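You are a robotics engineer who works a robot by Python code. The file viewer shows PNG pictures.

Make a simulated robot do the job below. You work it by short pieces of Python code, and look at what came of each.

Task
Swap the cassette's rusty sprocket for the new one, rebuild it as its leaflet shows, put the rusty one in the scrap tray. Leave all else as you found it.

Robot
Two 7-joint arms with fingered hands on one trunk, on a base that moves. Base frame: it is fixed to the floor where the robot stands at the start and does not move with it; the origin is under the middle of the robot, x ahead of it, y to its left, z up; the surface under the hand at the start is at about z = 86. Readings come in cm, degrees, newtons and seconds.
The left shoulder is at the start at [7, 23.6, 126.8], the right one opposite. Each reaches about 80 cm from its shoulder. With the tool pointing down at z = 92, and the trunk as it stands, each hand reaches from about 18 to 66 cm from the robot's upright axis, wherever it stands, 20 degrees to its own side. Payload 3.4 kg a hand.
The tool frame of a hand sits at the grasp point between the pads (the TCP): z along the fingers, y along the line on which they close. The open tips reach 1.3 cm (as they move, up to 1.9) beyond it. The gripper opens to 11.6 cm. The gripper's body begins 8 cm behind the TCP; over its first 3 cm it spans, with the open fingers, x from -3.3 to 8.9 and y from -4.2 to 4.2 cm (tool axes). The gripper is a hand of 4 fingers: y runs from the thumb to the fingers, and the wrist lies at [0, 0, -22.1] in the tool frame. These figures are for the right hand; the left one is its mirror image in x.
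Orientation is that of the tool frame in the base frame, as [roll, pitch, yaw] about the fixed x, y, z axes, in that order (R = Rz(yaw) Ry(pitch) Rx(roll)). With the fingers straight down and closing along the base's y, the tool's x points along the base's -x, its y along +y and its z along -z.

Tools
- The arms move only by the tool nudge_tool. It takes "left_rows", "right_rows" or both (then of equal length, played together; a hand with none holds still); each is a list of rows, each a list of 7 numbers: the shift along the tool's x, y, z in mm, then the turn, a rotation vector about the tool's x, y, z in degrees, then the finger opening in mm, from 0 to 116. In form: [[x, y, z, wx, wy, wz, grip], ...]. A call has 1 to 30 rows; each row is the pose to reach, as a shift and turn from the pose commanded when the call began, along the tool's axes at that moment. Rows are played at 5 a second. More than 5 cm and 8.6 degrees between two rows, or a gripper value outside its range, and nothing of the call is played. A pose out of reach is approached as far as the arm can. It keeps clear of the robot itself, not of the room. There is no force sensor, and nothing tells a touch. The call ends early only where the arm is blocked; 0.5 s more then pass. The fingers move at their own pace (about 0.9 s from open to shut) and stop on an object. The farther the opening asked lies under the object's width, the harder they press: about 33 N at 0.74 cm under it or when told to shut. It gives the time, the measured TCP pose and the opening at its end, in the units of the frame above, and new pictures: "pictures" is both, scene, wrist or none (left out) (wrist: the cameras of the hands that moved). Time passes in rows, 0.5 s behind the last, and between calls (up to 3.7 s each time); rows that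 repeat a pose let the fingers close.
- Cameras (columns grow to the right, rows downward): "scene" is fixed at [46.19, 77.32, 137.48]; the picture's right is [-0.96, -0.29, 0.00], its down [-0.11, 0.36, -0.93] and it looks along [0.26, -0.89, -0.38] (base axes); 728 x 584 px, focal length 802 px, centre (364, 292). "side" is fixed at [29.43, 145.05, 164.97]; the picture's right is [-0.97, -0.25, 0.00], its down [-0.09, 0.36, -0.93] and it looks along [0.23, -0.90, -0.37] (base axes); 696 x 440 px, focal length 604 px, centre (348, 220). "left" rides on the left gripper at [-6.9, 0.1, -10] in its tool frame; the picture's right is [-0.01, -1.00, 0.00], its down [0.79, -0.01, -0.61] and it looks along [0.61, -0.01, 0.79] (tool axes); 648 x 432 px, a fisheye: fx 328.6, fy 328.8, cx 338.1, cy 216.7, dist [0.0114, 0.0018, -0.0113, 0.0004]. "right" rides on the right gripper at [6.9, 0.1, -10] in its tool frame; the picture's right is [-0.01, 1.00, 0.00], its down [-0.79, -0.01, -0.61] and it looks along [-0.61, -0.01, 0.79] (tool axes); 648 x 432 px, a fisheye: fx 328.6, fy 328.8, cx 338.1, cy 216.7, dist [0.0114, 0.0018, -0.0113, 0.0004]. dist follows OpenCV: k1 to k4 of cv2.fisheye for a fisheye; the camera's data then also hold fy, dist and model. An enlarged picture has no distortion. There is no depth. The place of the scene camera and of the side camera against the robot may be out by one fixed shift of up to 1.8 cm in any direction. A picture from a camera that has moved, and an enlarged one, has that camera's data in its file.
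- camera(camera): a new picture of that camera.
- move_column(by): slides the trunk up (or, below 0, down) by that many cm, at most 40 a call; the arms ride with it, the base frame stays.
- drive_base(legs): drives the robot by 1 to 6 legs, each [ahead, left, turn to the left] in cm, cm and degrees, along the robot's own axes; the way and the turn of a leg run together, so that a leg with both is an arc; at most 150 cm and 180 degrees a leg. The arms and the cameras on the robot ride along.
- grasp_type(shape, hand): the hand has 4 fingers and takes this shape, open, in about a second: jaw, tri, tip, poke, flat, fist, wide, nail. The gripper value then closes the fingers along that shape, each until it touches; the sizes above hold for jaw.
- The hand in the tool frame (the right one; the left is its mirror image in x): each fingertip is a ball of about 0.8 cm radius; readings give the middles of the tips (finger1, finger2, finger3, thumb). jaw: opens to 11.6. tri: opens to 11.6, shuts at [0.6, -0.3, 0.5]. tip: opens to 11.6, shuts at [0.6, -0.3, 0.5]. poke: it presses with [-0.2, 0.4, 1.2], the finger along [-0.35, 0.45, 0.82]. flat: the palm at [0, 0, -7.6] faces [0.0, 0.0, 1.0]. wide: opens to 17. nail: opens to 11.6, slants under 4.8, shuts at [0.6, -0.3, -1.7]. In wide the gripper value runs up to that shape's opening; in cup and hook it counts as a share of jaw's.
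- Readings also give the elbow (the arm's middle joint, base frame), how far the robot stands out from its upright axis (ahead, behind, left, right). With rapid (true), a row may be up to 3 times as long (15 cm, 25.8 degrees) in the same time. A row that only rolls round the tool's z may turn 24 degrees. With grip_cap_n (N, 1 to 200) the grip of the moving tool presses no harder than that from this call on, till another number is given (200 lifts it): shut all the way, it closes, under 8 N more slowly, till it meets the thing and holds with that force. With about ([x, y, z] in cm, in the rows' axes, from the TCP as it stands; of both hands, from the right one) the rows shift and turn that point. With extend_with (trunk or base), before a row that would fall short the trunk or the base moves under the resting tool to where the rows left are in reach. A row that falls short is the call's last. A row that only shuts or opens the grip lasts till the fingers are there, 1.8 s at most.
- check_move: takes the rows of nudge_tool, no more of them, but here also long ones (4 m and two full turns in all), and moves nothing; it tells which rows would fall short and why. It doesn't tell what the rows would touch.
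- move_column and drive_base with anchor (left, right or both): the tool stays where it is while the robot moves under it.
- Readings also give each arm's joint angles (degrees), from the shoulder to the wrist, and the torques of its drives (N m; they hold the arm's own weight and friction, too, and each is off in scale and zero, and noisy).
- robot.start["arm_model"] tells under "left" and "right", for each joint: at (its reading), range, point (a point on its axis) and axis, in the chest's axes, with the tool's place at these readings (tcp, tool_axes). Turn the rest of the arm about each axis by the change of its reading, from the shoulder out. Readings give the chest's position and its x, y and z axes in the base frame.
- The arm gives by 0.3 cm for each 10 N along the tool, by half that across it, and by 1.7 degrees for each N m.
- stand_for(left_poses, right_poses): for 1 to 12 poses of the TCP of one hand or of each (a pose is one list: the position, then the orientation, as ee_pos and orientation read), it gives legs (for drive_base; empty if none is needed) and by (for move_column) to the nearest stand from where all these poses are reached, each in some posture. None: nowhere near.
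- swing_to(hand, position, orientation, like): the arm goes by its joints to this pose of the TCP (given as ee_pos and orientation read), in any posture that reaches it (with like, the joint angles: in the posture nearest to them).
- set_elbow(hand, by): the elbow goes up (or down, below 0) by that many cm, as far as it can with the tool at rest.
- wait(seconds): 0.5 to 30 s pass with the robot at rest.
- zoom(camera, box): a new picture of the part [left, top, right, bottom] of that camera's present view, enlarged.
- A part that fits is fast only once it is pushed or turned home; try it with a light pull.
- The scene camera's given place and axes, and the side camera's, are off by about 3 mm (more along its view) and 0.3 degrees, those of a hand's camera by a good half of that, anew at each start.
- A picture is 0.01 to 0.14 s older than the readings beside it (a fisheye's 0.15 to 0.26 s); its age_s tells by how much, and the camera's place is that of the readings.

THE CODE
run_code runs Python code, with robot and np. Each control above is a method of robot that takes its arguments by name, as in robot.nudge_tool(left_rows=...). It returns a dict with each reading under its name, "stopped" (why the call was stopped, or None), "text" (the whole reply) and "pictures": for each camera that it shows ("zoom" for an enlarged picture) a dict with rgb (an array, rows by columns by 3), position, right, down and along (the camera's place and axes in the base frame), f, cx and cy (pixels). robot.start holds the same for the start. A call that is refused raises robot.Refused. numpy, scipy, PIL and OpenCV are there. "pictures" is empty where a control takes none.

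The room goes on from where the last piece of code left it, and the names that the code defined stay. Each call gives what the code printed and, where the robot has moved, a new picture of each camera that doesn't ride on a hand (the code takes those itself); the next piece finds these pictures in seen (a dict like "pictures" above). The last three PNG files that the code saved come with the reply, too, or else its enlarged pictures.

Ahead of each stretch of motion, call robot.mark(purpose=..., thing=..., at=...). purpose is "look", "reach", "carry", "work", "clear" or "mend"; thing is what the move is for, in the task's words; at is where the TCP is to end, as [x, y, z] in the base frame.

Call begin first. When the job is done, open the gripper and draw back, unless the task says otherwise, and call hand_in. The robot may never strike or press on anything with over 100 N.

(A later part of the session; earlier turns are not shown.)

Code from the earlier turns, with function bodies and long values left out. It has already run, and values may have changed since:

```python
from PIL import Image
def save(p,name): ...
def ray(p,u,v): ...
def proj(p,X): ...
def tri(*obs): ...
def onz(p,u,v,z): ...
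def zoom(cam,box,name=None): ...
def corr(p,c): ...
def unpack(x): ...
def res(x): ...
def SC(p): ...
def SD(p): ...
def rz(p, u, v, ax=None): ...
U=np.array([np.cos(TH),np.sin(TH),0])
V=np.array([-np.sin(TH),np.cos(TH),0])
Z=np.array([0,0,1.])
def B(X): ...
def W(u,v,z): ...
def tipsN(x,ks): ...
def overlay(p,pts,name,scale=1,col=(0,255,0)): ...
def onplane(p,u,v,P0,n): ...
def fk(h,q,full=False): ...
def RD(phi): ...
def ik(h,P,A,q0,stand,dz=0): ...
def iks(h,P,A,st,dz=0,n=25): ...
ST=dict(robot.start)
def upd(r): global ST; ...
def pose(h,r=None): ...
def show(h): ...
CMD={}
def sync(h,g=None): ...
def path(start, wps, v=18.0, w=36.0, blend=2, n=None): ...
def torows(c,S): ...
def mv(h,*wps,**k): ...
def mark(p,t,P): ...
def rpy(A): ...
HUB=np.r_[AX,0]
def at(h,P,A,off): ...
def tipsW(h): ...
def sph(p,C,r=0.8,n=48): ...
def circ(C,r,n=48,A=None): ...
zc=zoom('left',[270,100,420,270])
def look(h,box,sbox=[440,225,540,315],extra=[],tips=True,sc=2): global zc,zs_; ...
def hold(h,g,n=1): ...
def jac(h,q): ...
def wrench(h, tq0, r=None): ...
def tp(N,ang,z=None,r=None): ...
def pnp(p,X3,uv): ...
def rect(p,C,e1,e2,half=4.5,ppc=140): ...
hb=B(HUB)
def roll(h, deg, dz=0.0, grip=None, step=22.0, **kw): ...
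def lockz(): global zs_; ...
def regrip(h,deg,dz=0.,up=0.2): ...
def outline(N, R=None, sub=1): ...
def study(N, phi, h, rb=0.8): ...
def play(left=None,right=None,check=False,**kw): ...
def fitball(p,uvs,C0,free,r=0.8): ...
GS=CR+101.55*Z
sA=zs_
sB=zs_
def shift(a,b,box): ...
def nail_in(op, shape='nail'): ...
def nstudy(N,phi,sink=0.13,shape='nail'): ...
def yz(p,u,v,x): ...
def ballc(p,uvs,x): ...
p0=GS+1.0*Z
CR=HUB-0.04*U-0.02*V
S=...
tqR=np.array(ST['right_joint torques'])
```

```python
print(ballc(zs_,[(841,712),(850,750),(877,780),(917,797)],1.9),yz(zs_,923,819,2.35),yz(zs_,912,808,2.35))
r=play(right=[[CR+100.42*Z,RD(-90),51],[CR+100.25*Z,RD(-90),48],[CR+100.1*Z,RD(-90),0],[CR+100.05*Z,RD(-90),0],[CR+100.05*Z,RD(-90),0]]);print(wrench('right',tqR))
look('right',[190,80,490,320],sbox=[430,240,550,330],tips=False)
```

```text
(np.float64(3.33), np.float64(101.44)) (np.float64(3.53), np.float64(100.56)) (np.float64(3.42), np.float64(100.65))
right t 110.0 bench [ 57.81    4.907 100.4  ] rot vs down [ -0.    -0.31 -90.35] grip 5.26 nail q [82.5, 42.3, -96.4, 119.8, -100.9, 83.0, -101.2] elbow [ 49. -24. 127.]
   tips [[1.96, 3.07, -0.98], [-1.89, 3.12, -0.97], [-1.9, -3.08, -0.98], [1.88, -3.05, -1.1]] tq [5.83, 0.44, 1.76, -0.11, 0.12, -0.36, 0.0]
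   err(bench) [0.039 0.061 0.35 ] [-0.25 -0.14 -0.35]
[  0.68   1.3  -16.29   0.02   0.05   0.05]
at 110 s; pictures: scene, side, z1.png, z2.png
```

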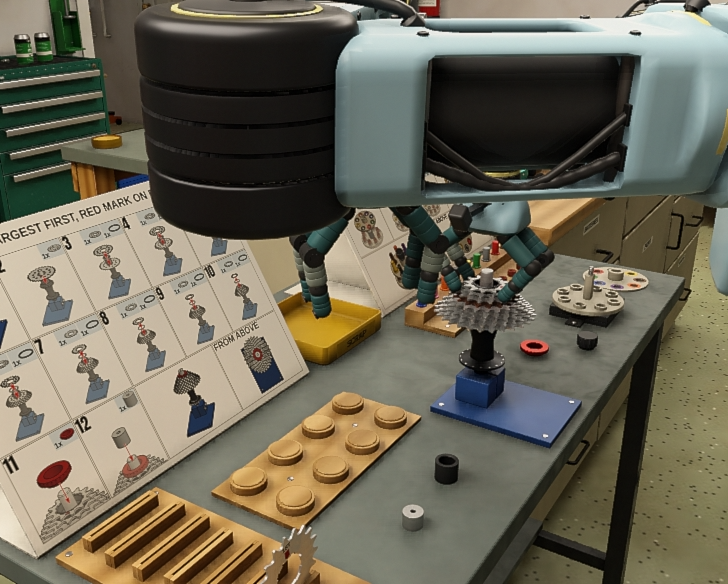

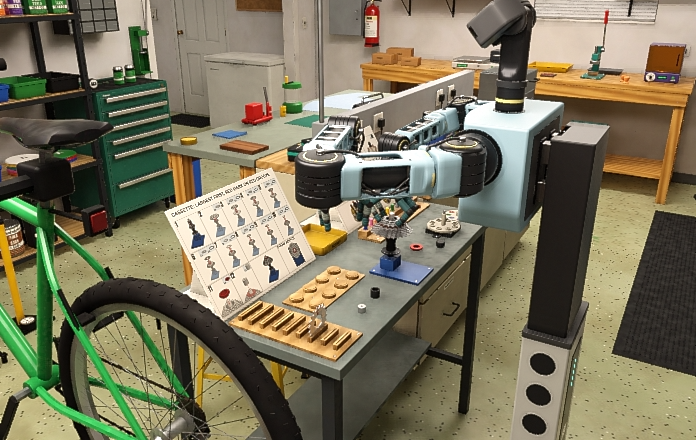

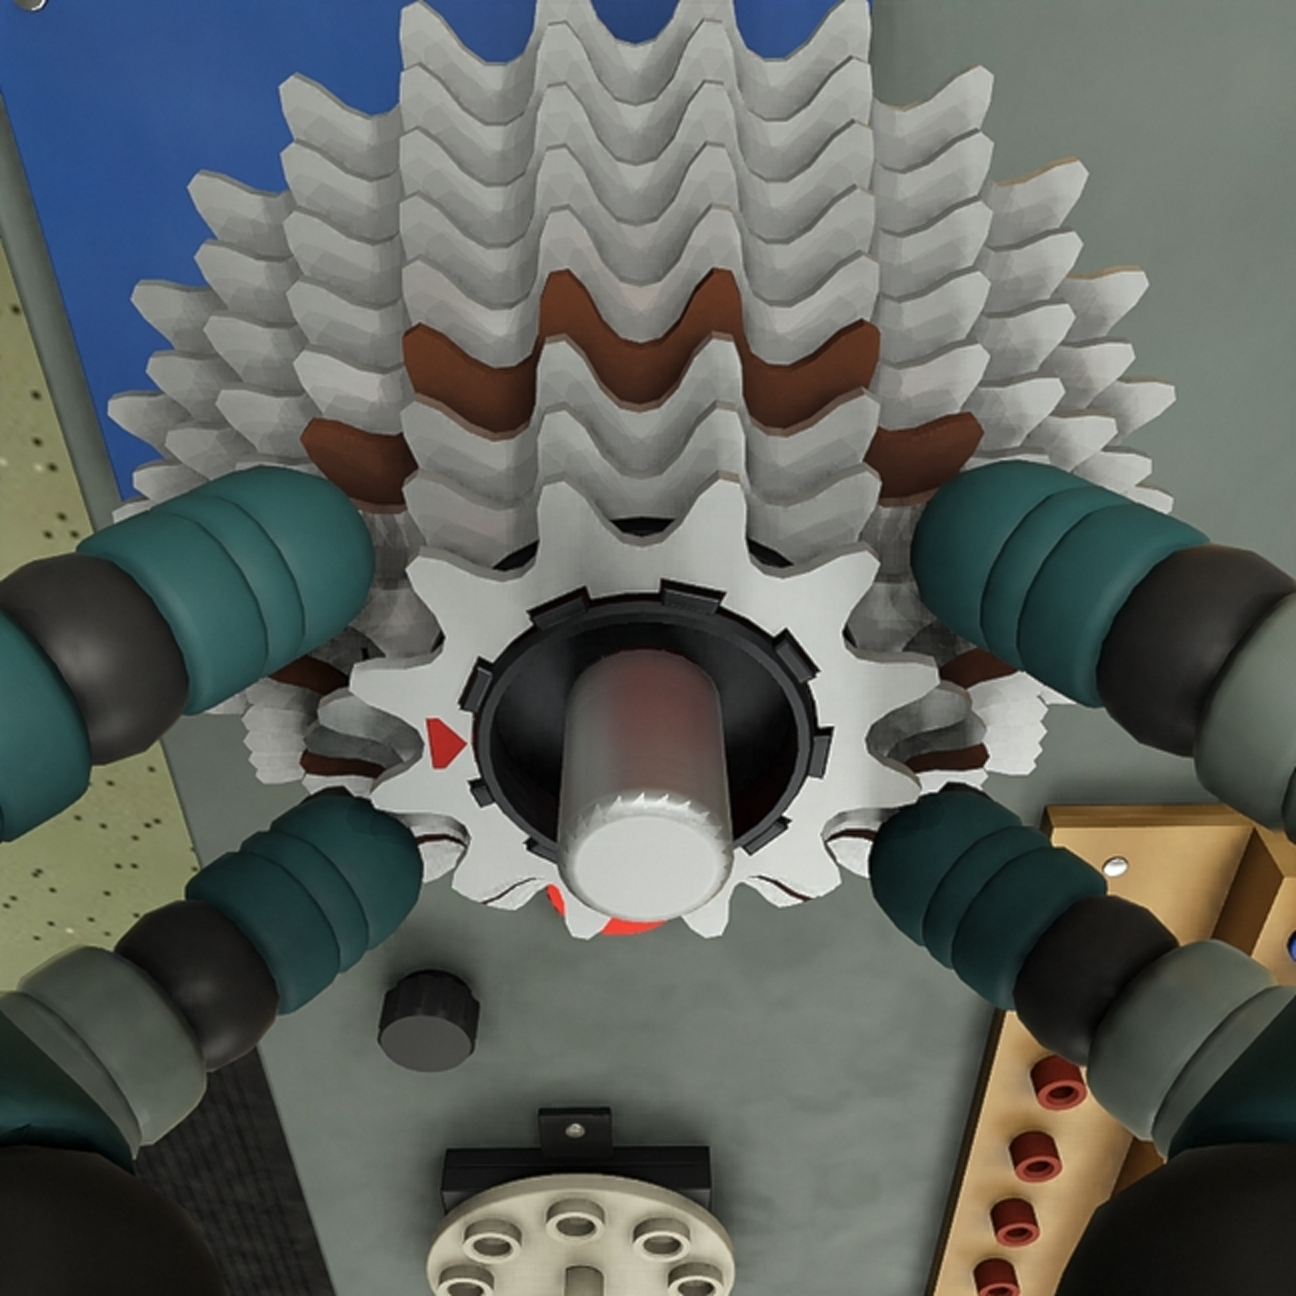

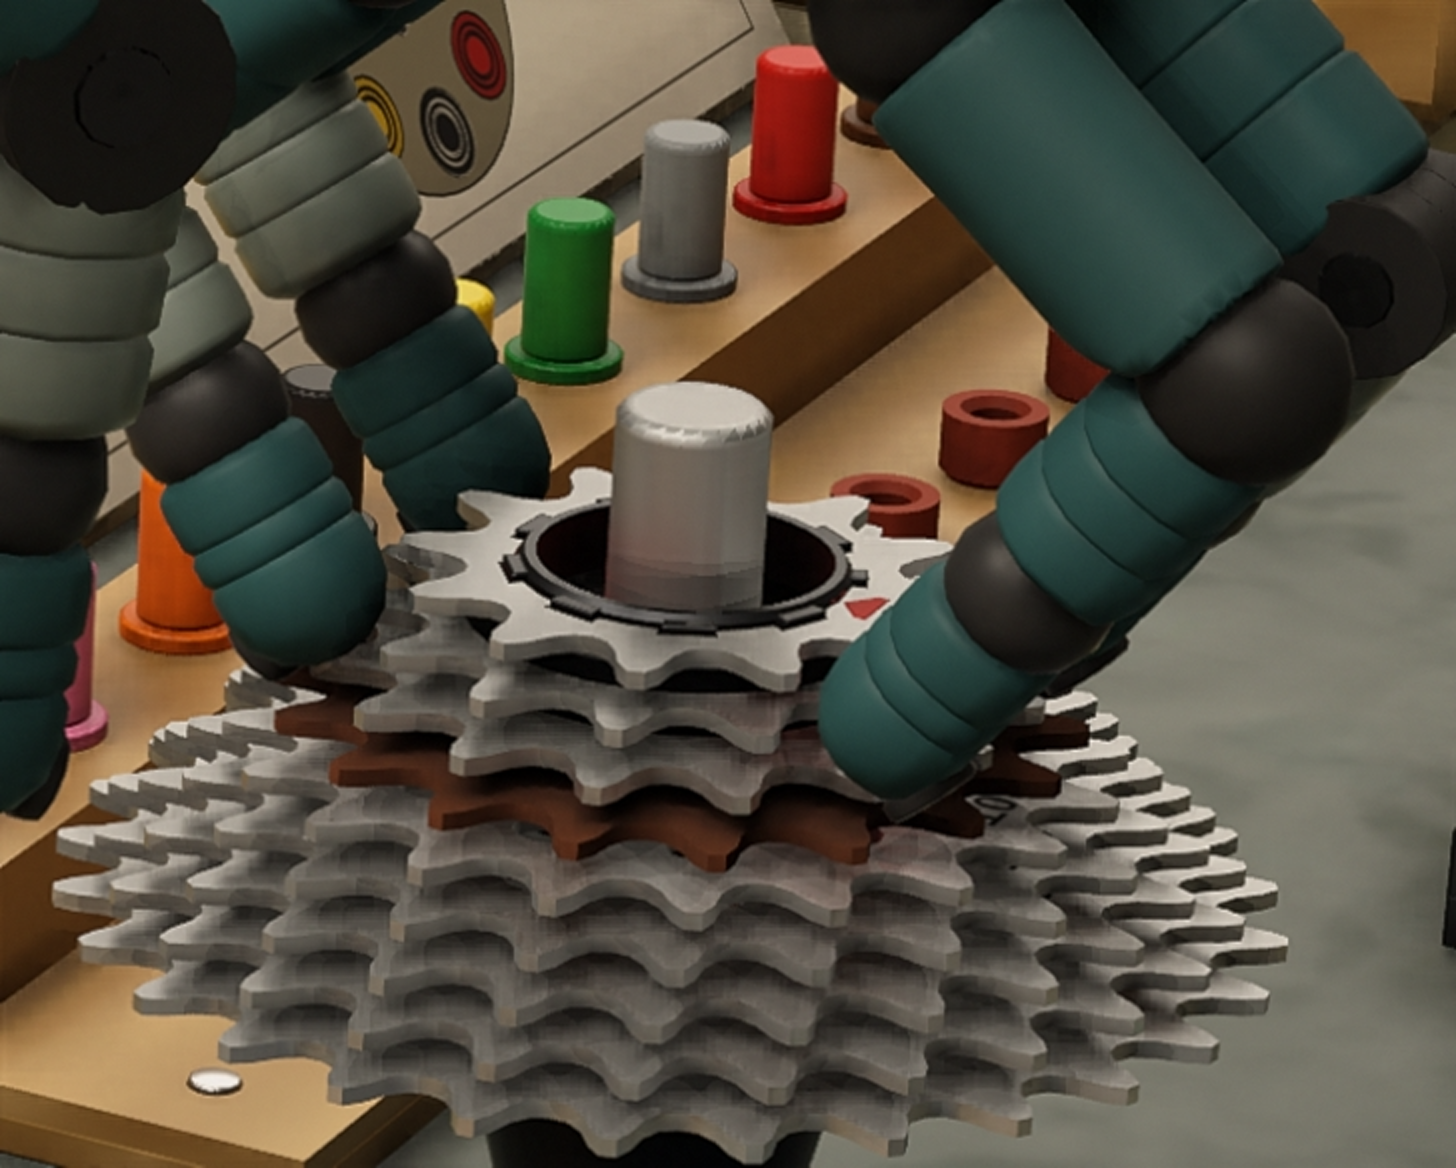

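```python
print(ballc(zs_,[(818,716),(827,752),(854,782),(894,799)],1.9),yz(zs_,897,822,2.35),yz(zs_,886,811,2.35))
mark('work','top sprockets',CR+100.7*Z)
r=play(right=mv('right',(CR+100.7*Z,None,None),n=4));print(wrench('right',tqR))
look('right',[190,80,490,320],sbox=[430,240,550,330],tips=False)
def levels():
    for nm,bx in[('12T',(590,640,700,686)),('14T',(570,700,660,736)),('16T',(550,765,640,800)),('18T',(530,820,610,855))]: print(nm,shift(sB,zs_,bx))
levels()
```

```text
(np.float64(3.11), np.float64(101.37)) (np.float64(3.28), np.float64(100.48)) (np.float64(3.16), np.float64(100.56))
right t 111.0 bench [ 57.839   4.915 100.67 ] rot vs down [ -0.31  -0.16 -90.25] grip 5.29 nail q [82.7, 42.3, -96.3, 119.9, -100.6, 83.3, -101.1] elbow [ 49. -24. 127.]
   tips [[1.96, 3.07, -0.98], [-1.89, 3.12, -0.97], [-1.9, -3.08, -0.98], [1.88, -3.05, -1.1]] tq [10.58, -0.26, 6.27, 0.88, 0.23, -0.24, 0.04]
   err(bench) [ 0.068  0.069 -0.03 ] [-0.26  0.18 -0.25]
[-0.16  1.6  -0.4  -0.1   0.03  0.02]
12T (-1.5, 0.25, 1.0)
14T (-1.25, 0.25, 0.99)
16T (-0.5, 0.5, 0.99)
18T (-0.25, 0.5, 0.99)
at 111 s; pictures: scene, side, z1.png, z2.png
```

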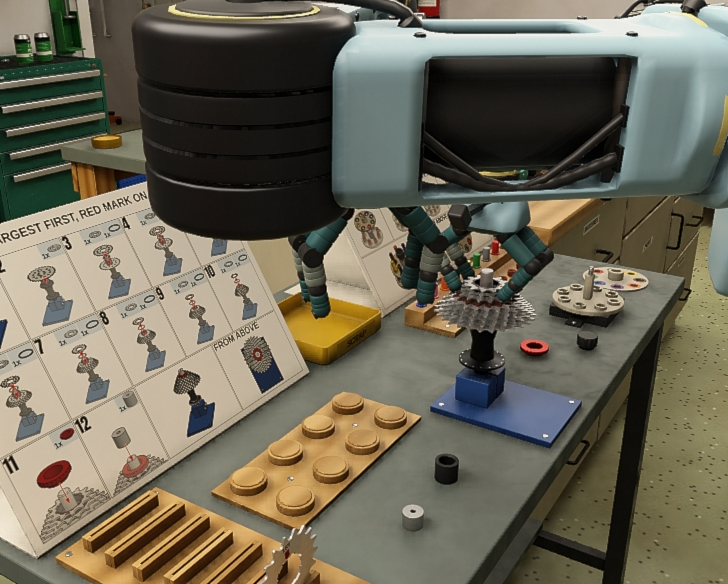

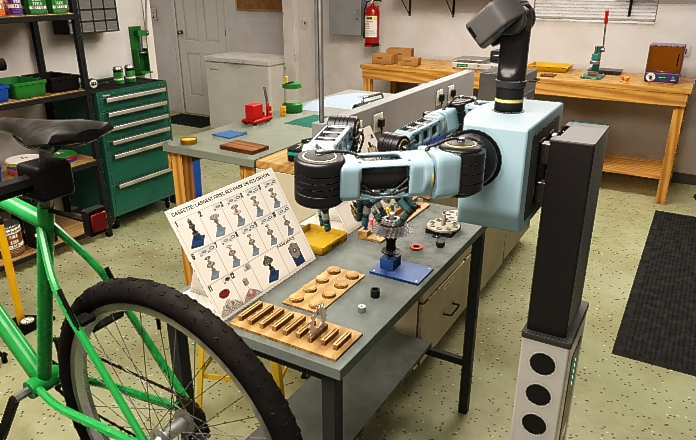

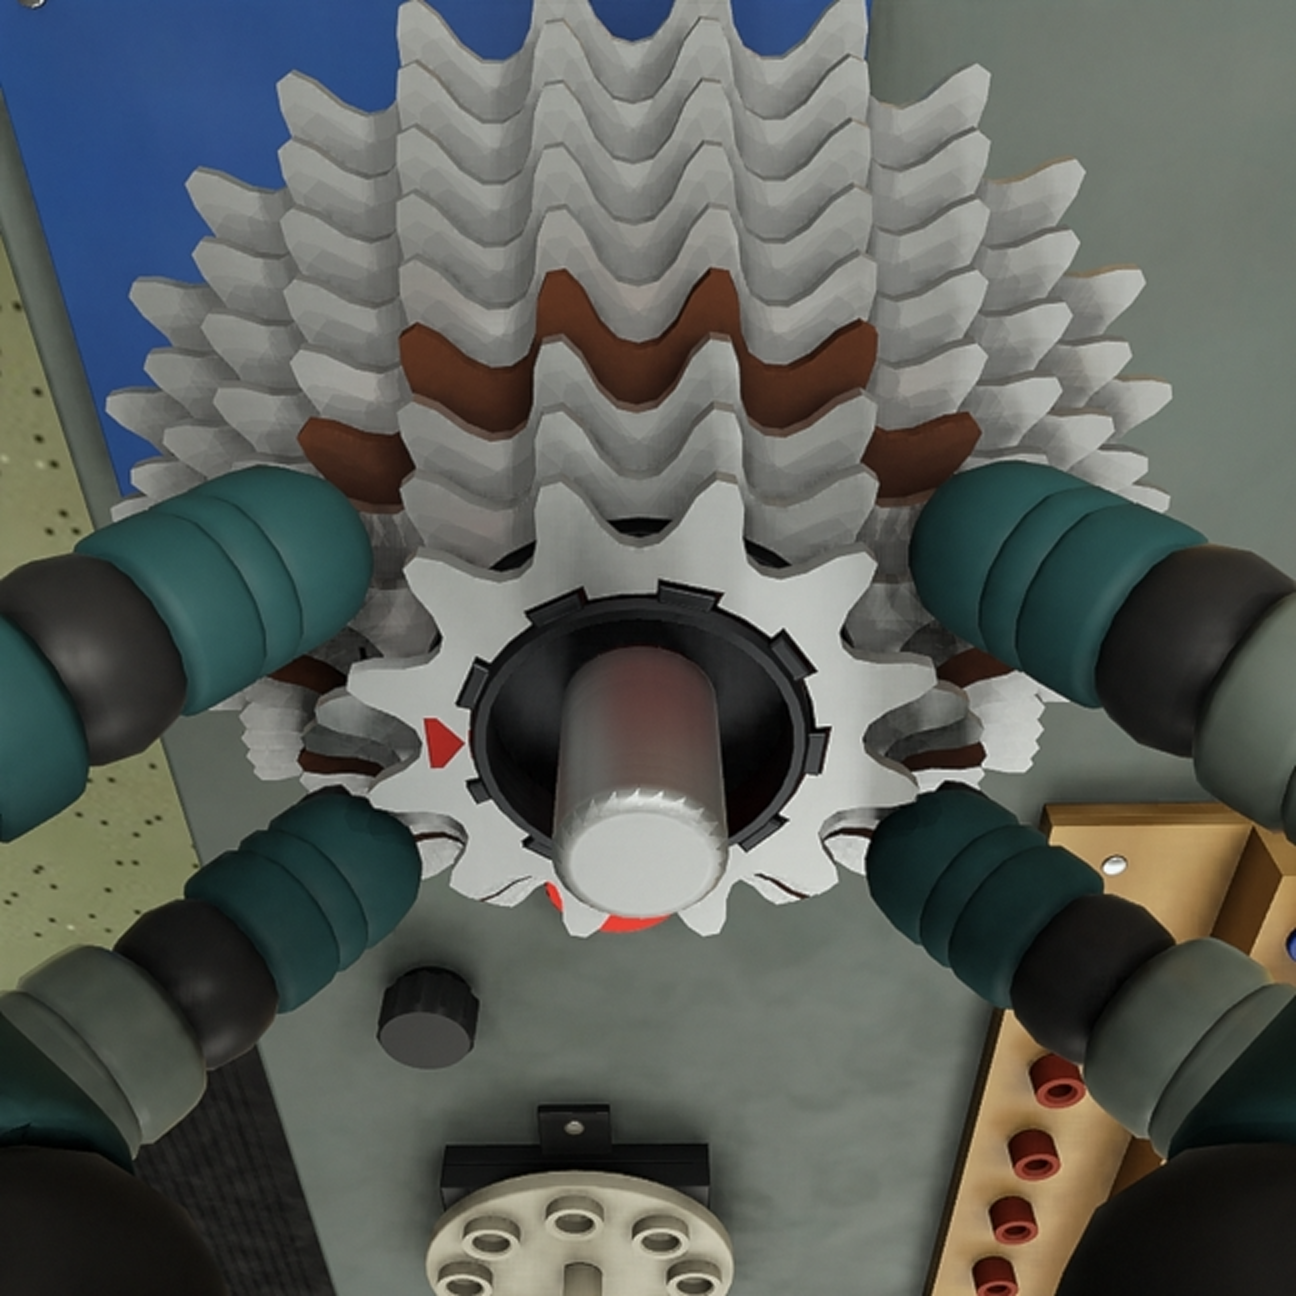

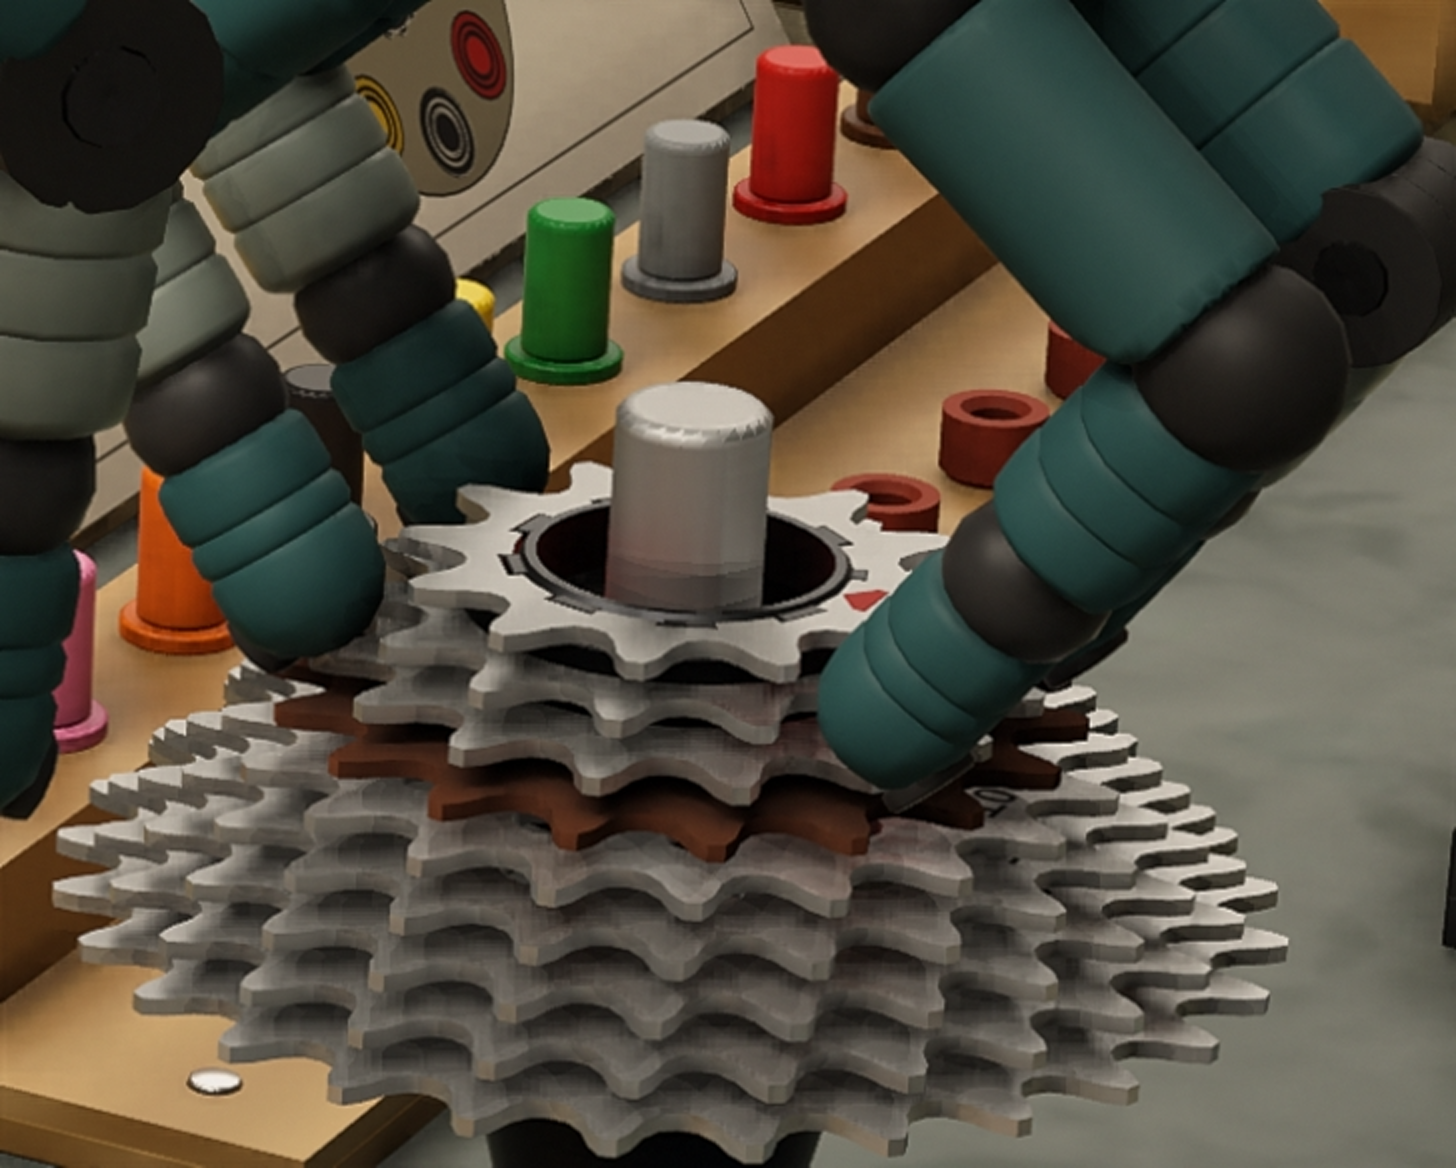

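```python
cS0=zc;sS0=zs_
r=play(right=mv('right',(CR+101.1*Z,None,None),n=4));print(wrench('right',tqR))
look('right',[190,80,490,320],sbox=[430,240,550,330],tips=False)
levels()
```

```text
right t 112.1 bench [ 57.862   4.87  101.02 ] rot vs down [ -0.24  -0.08 -90.25] grip 5.29 nail q [83.0, 42.4, -95.9, 120.3, -100.1, 83.7, -101.0] elbow [ 49. -24. 127.]
   tips [[1.96, 3.07, -0.98], [-1.89, 3.12, -0.97], [-1.9, -3.08, -0.98], [1.88, -3.05, -1.1]] tq [11.29, 0.28, 7.22, 0.96, 0.17, -0.07, 0.04]
   err(bench) [ 0.091  0.024 -0.08 ] [-0.17  0.15 -0.25]
[-0.16  0.47  2.68 -0.03  0.02  0.02]
12T (0.5, -19.0, 0.99)
14T (0.5, -19.0, 0.98)
16T (1.25, -18.25, 0.95)
18T (0.25, 0.25, 0.99)
at 112 s; pictures: scene, side, z1.png, z2.png
```

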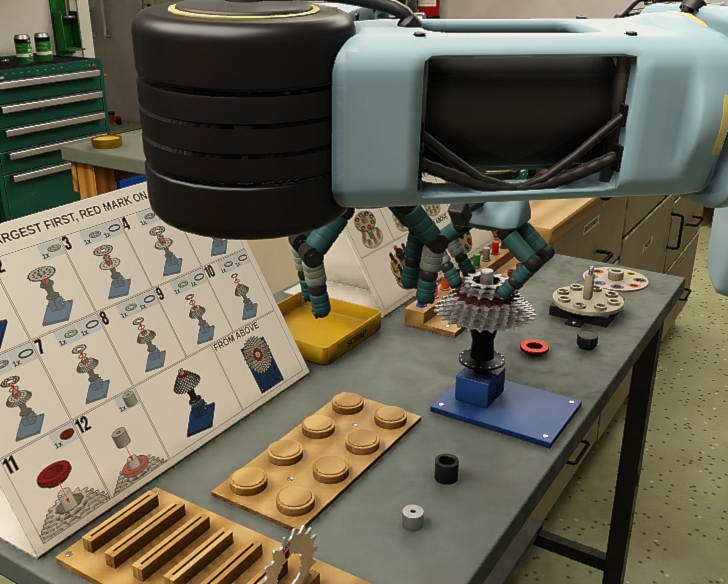

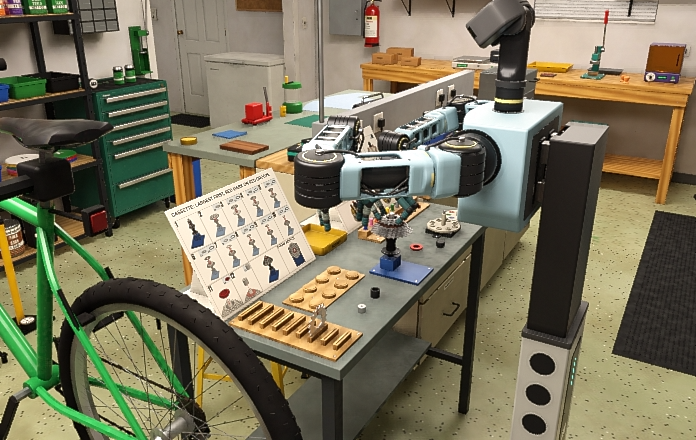

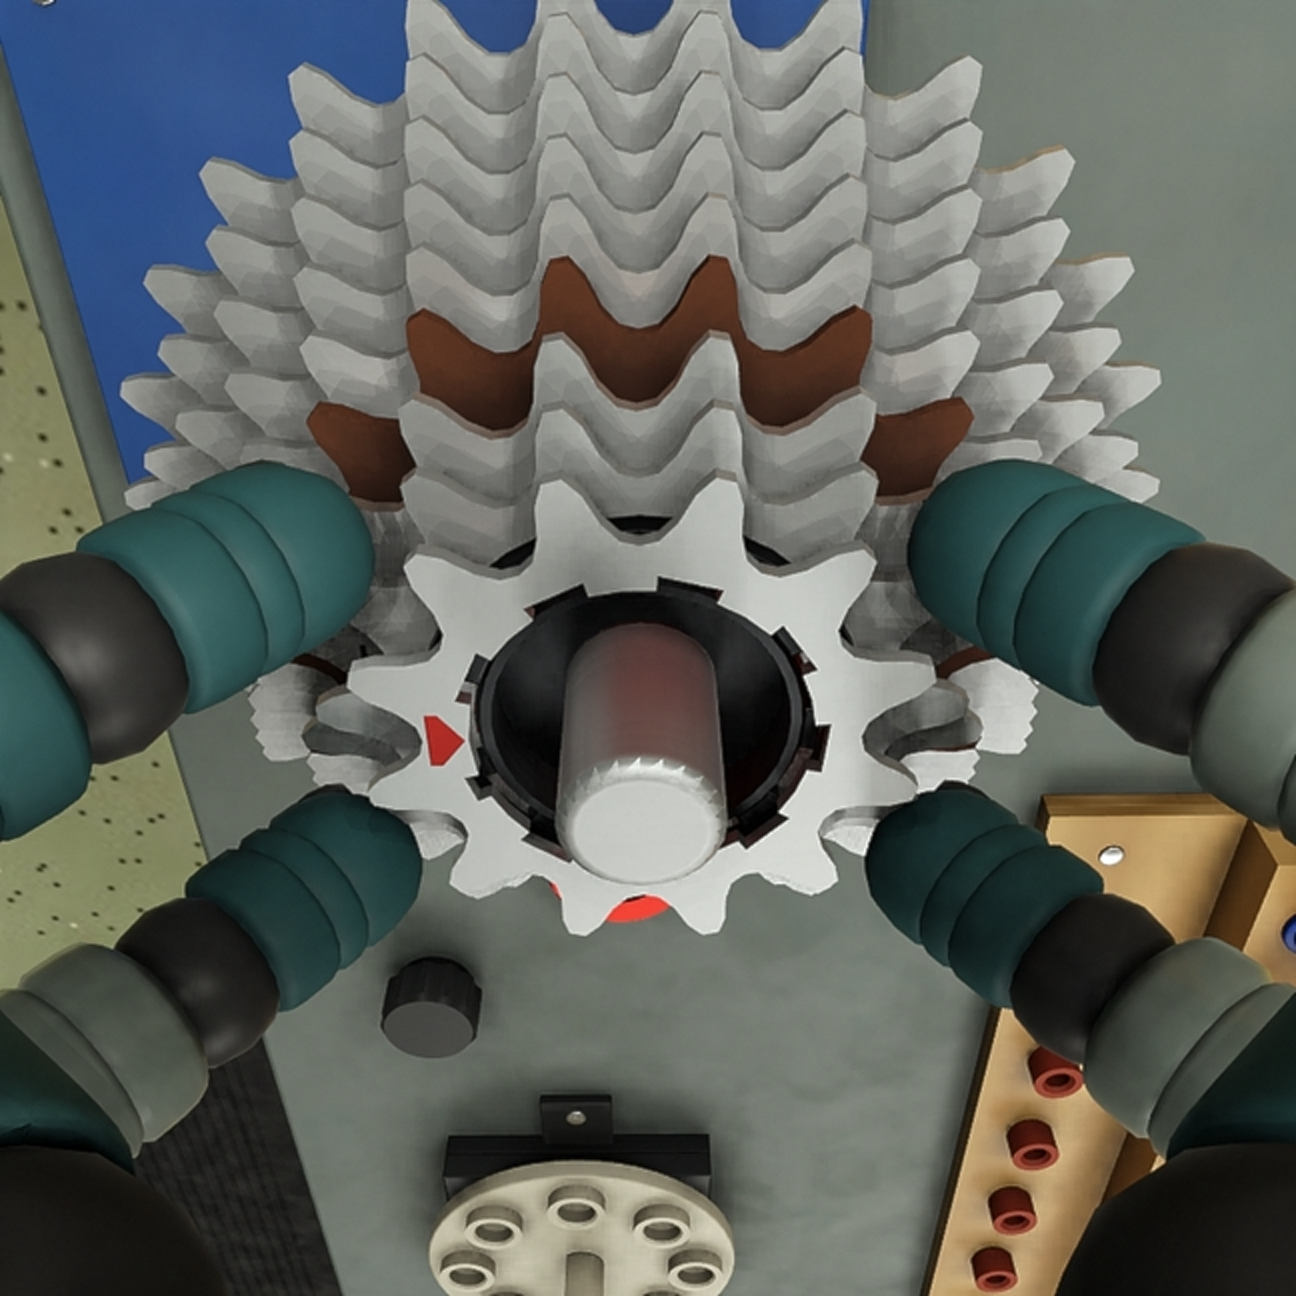

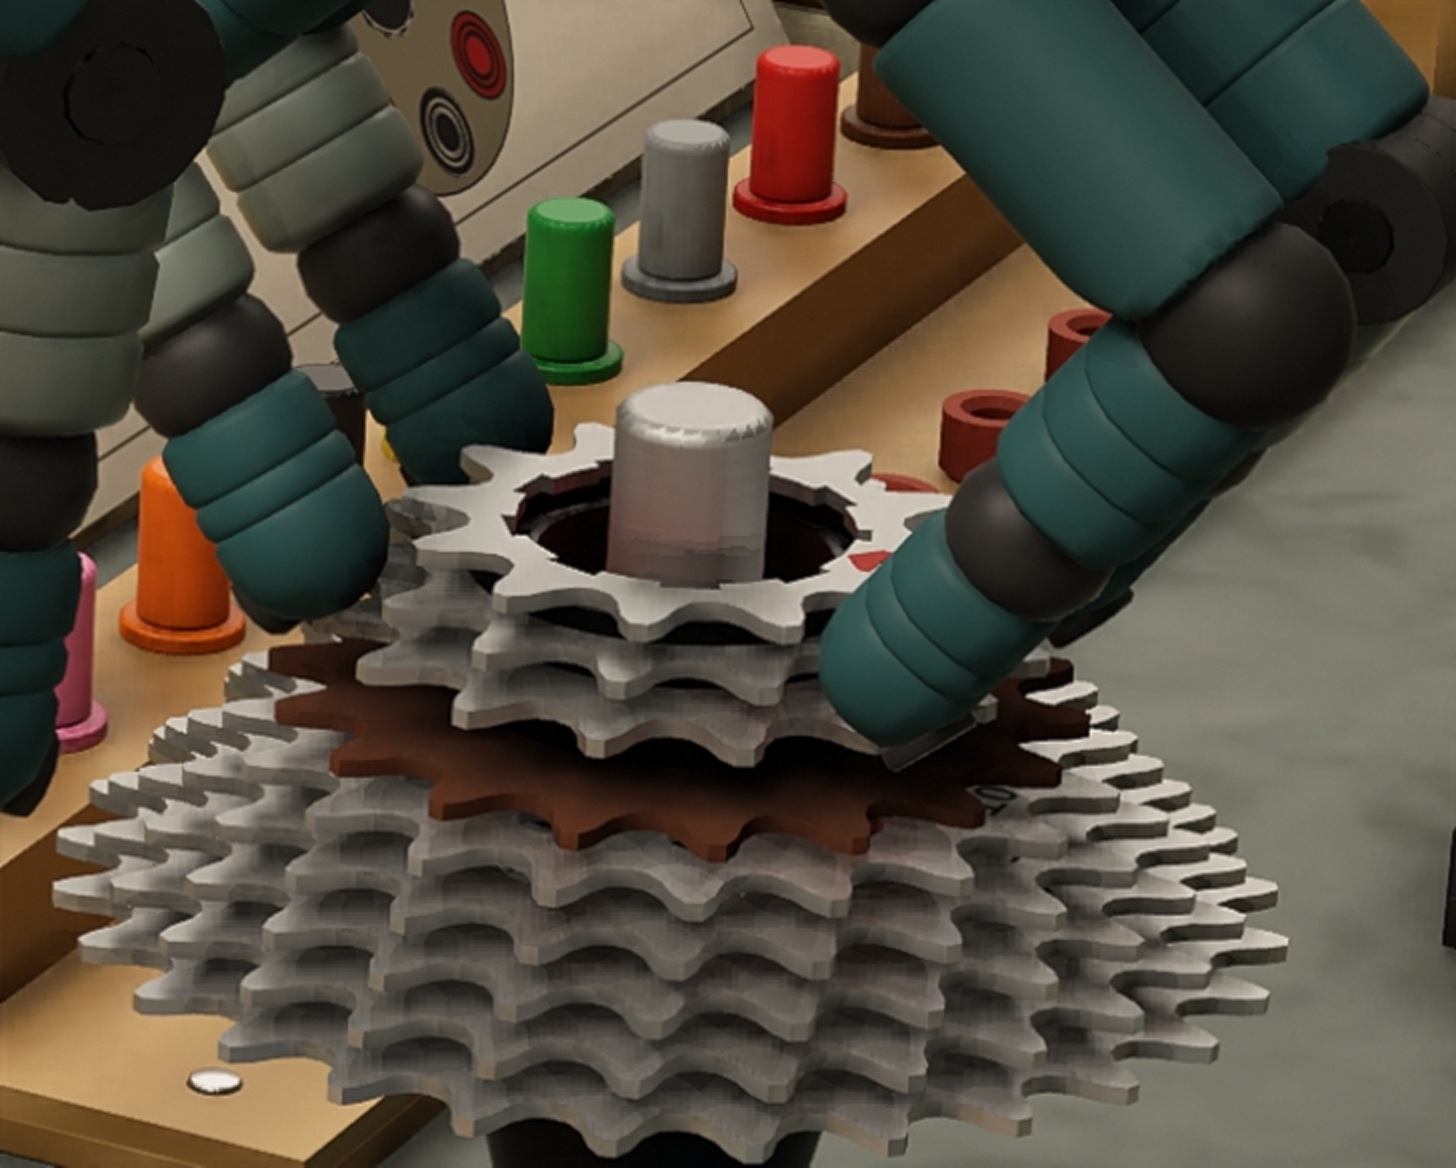

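```python
mark('carry','top sprockets',W(57,-17,104))
r=play(right=mv('right',(CR+101.95*Z,None,None),v=0.9));print(wrench('right',tqR))
look('right',[190,80,490,320],sbox=[430,240,550,330],tips=False)
cS1=zc;sS1=zs_;ST_S1=dict(ST);CMD_S1=list(CMD['right'])
```

```text
right t 113.6 bench [ 57.758   4.799 101.84 ] rot vs down [ -0.24  -0.08 -90.25] grip 5.29 nail q [83.8, 42.7, -95.1, 120.8, -99.0, 84.5, -100.9] elbow [ 49. -24. 127.]
   tips [[1.96, 3.07, -0.98], [-1.89, 3.12, -0.97], [-1.9, -3.08, -0.98], [1.88, -3.05, -1.1]] tq [11.06, 0.74, 6.62, 0.66, 0.15, 0.04, -0.01]
   err(bench) [-0.014 -0.047 -0.11 ] [-0.17  0.15 -0.25]
[ 0.18 -0.49  1.32  0.04  0.07  0.06]
at 114 s; pictures: scene, side, z1.png, z2.png
```

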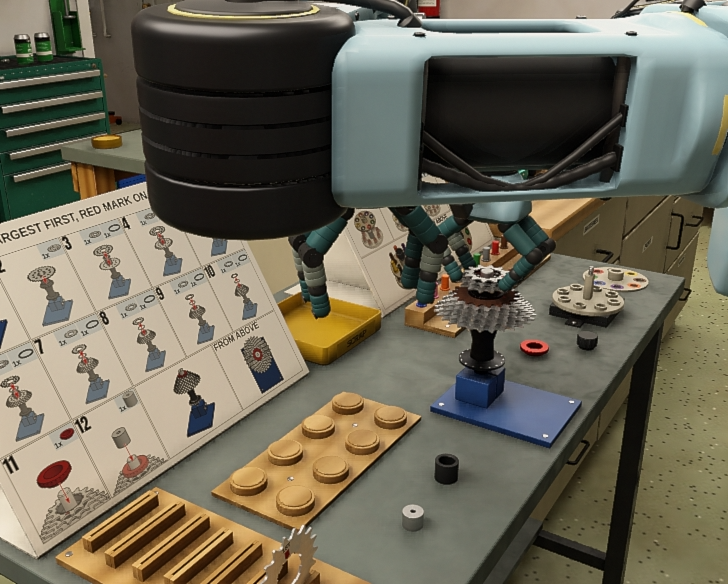

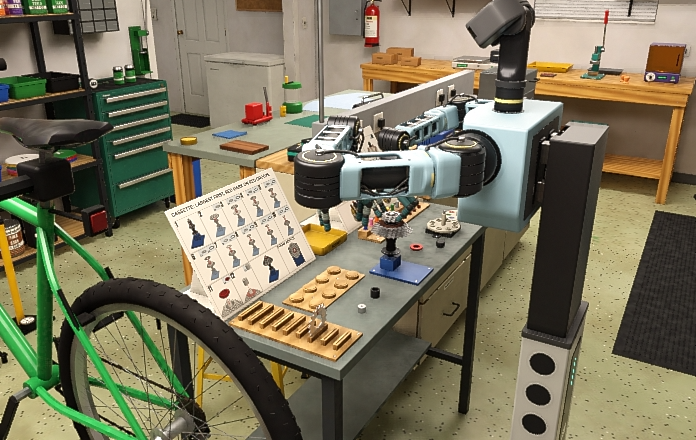

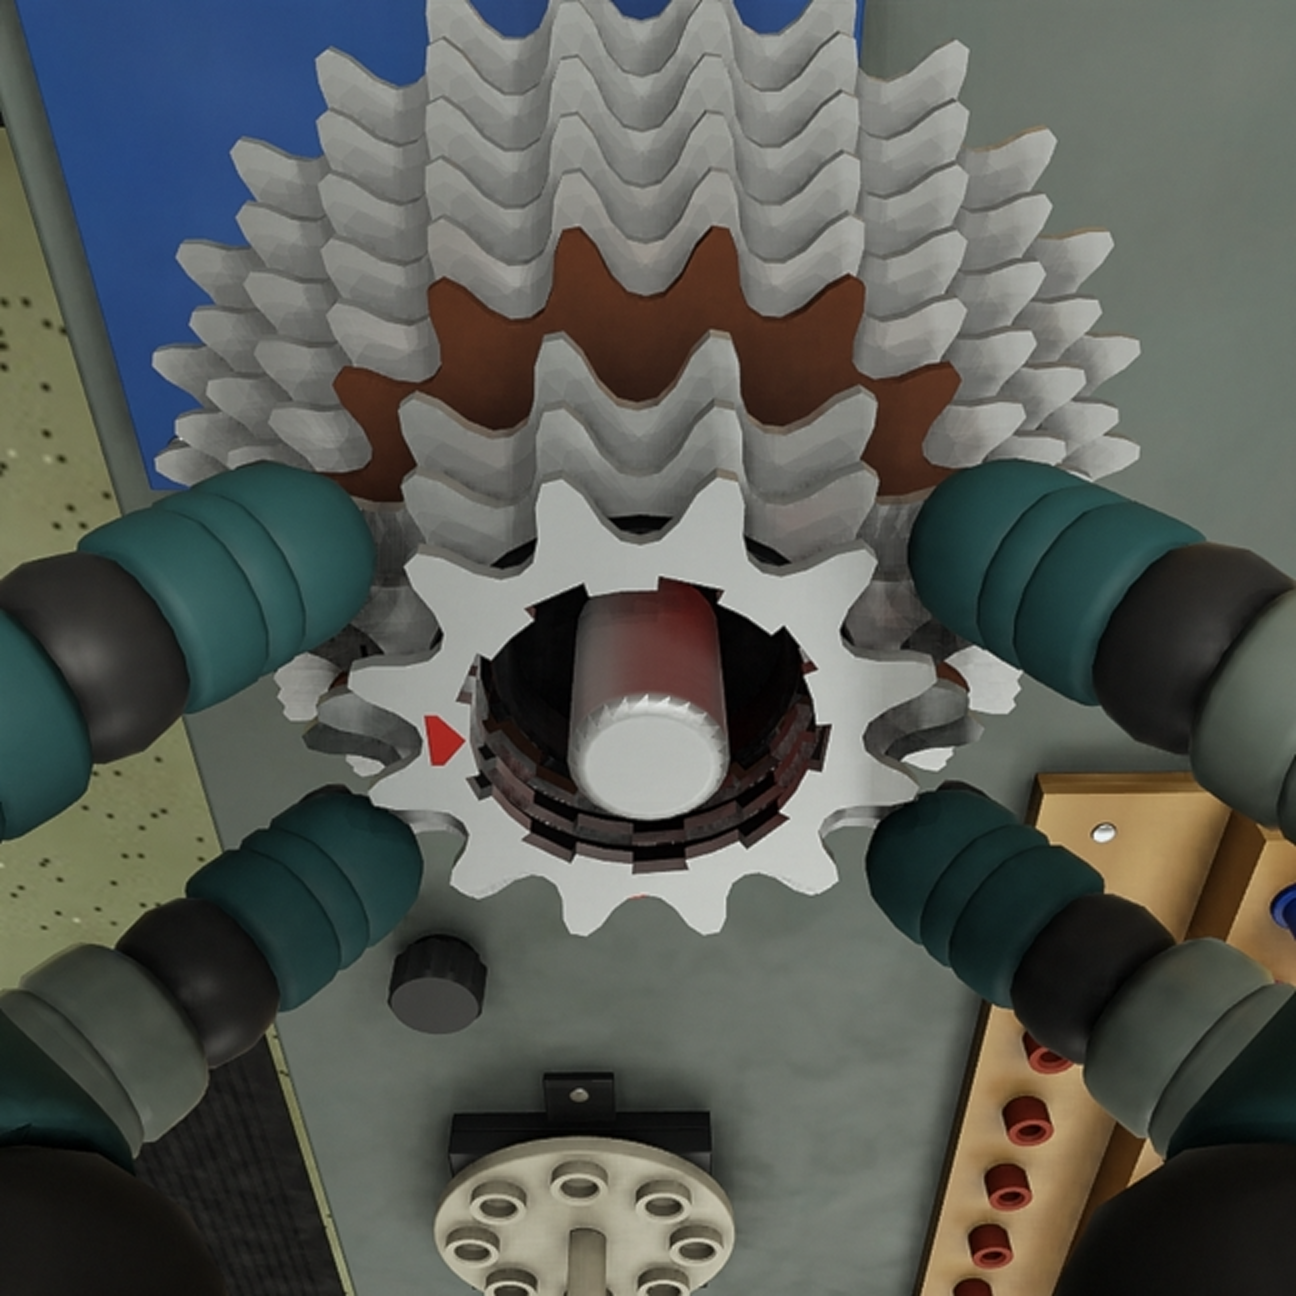

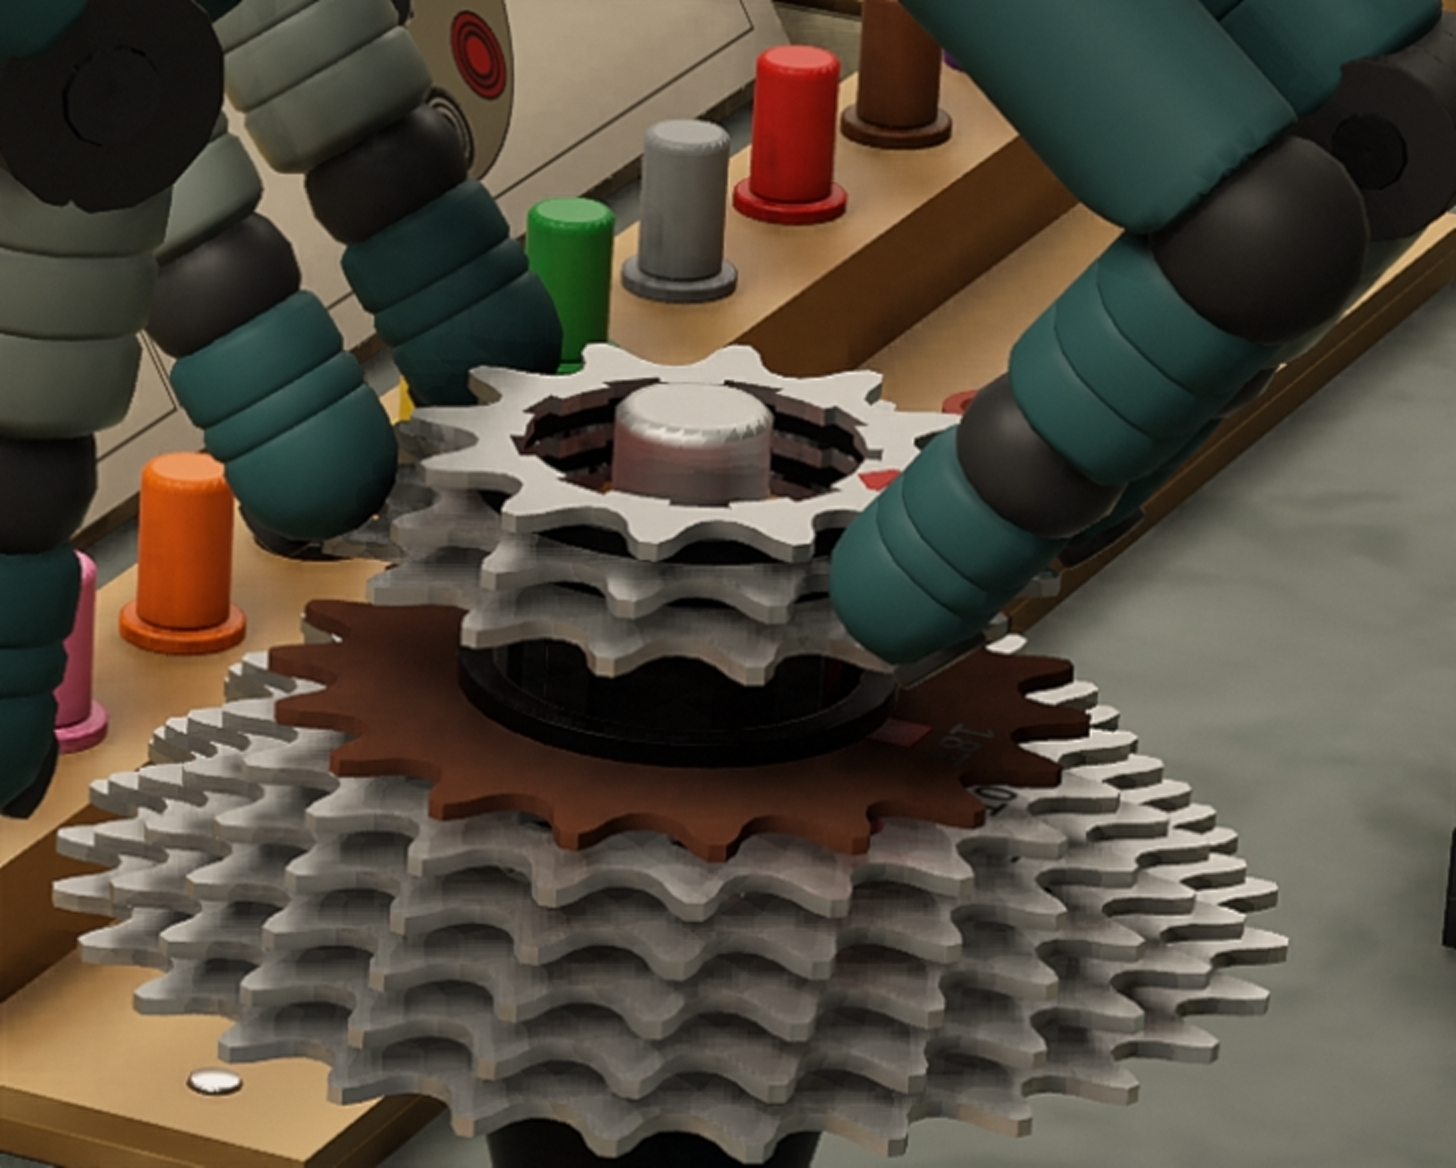

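```python
p=robot.camera(camera='scene')['pictures']['scene'];save(p,'a.png')
p=robot.camera(camera='right')['pictures']['right'];save(p,'b.png')
zoom('scene',[430,225,550,335],'c.png')
show('right');show('left')
```

```text
right t 113.6 bench [ 57.758   4.799 101.84 ] rot vs down [ -0.24  -0.08 -90.25] grip 5.29 nail q [83.8, 42.7, -95.1, 120.8, -99.0, 84.5, -100.9] elbow [ 49. -24. 127.]
   tips [[1.96, 3.07, -0.98], [-1.89, 3.12, -0.97], [-1.9, -3.08, -0.98], [1.88, -3.05, -1.1]] tq [11.06, 0.74, 6.62, 0.66, 0.15, 0.04, -0.01]
left t 113.6 bench [ 57.893  31.057 110.03 ] rot vs down [  0.07   0.19 -39.95] grip 7.85 jaw q [90.2, 51.3, -86.2, 124.6, -87.7, 93.2, -56.8] elbow [ 46.  59. 131.]
   tips [[-1.86, 4.72, 0.47], [1.92, 4.7, 0.44], [1.89, -4.69, 0.55], [-1.91, -4.73, 0.56]] tq [9.28, 0.03, 5.67, -1.46, -0.11, -0.18, -0.03]
at 114 s; pictures: a.png, b.png, c.png
```

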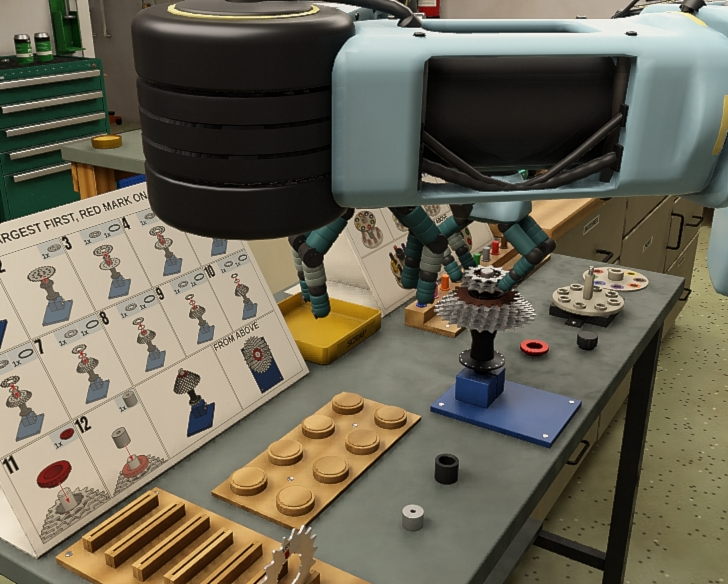

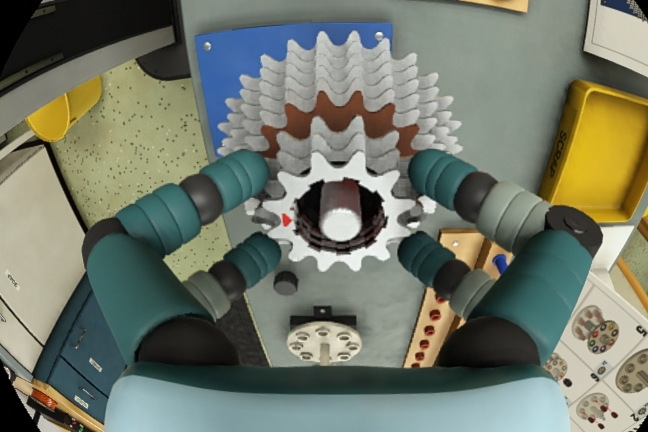

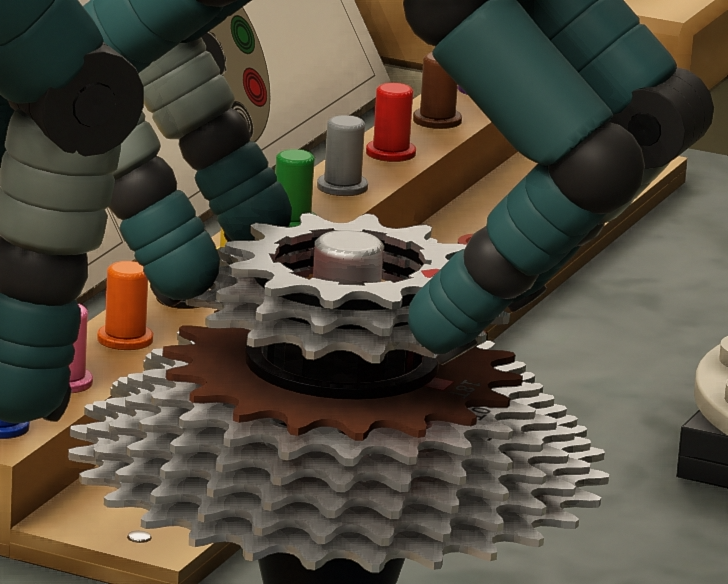

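```python
PW=W(57,-19,104.8)
mark('carry','upper sprockets and spacers',PW)
rows=mv('right',(CR+104.6*Z,None,0,3.),(PW,None,0,8.),blend=3)
print(len(rows))
r=play(right=rows)
show('right')
cW=zoom('right',[190,80,490,320],'z1.png')
sR0=SC(zoom('scene',[430,240,550,330],'z2.png'))
```

```text
22
right t 119.2 bench [ 56.952 -18.904 104.76 ] rot vs down [ -0.24  -0.08 -90.25] grip 5.28 nail q [83.5, 87.6, -89.6, 124.8, -94.0, 85.2, -142.3] elbow [ 31. -35. 130.]
   tips [[1.96, 3.07, -0.98], [-1.89, 3.12, -0.97], [-1.9, -3.08, -0.98], [1.96, -3.11, -0.95]] tq [6.29, 0.41, 6.44, 0.3, 0.04, 0.08, 0.08]
   err(bench) [-0.048  0.096 -0.04 ] [-0.17  0.15 -0.25]
right t 119.2 bench [ 56.952 -18.904 104.76 ] rot vs down [ -0.24  -0.08 -90.25] grip 5.28 nail q [83.5, 87.6, -89.6, 124.8, -94.0, 85.2, -142.3] elbow [ 31. -35. 130.]
   tips [[1.96, 3.07, -0.98], [-1.89, 3.12, -0.97], [-1.9, -3.08, -0.98], [1.96, -3.11, -0.95]] tq [6.29, 0.41, 6.44, 0.3, 0.04, 0.08, 0.08]
at 119 s; pictures: scene, side, z1.png, z2.png
```

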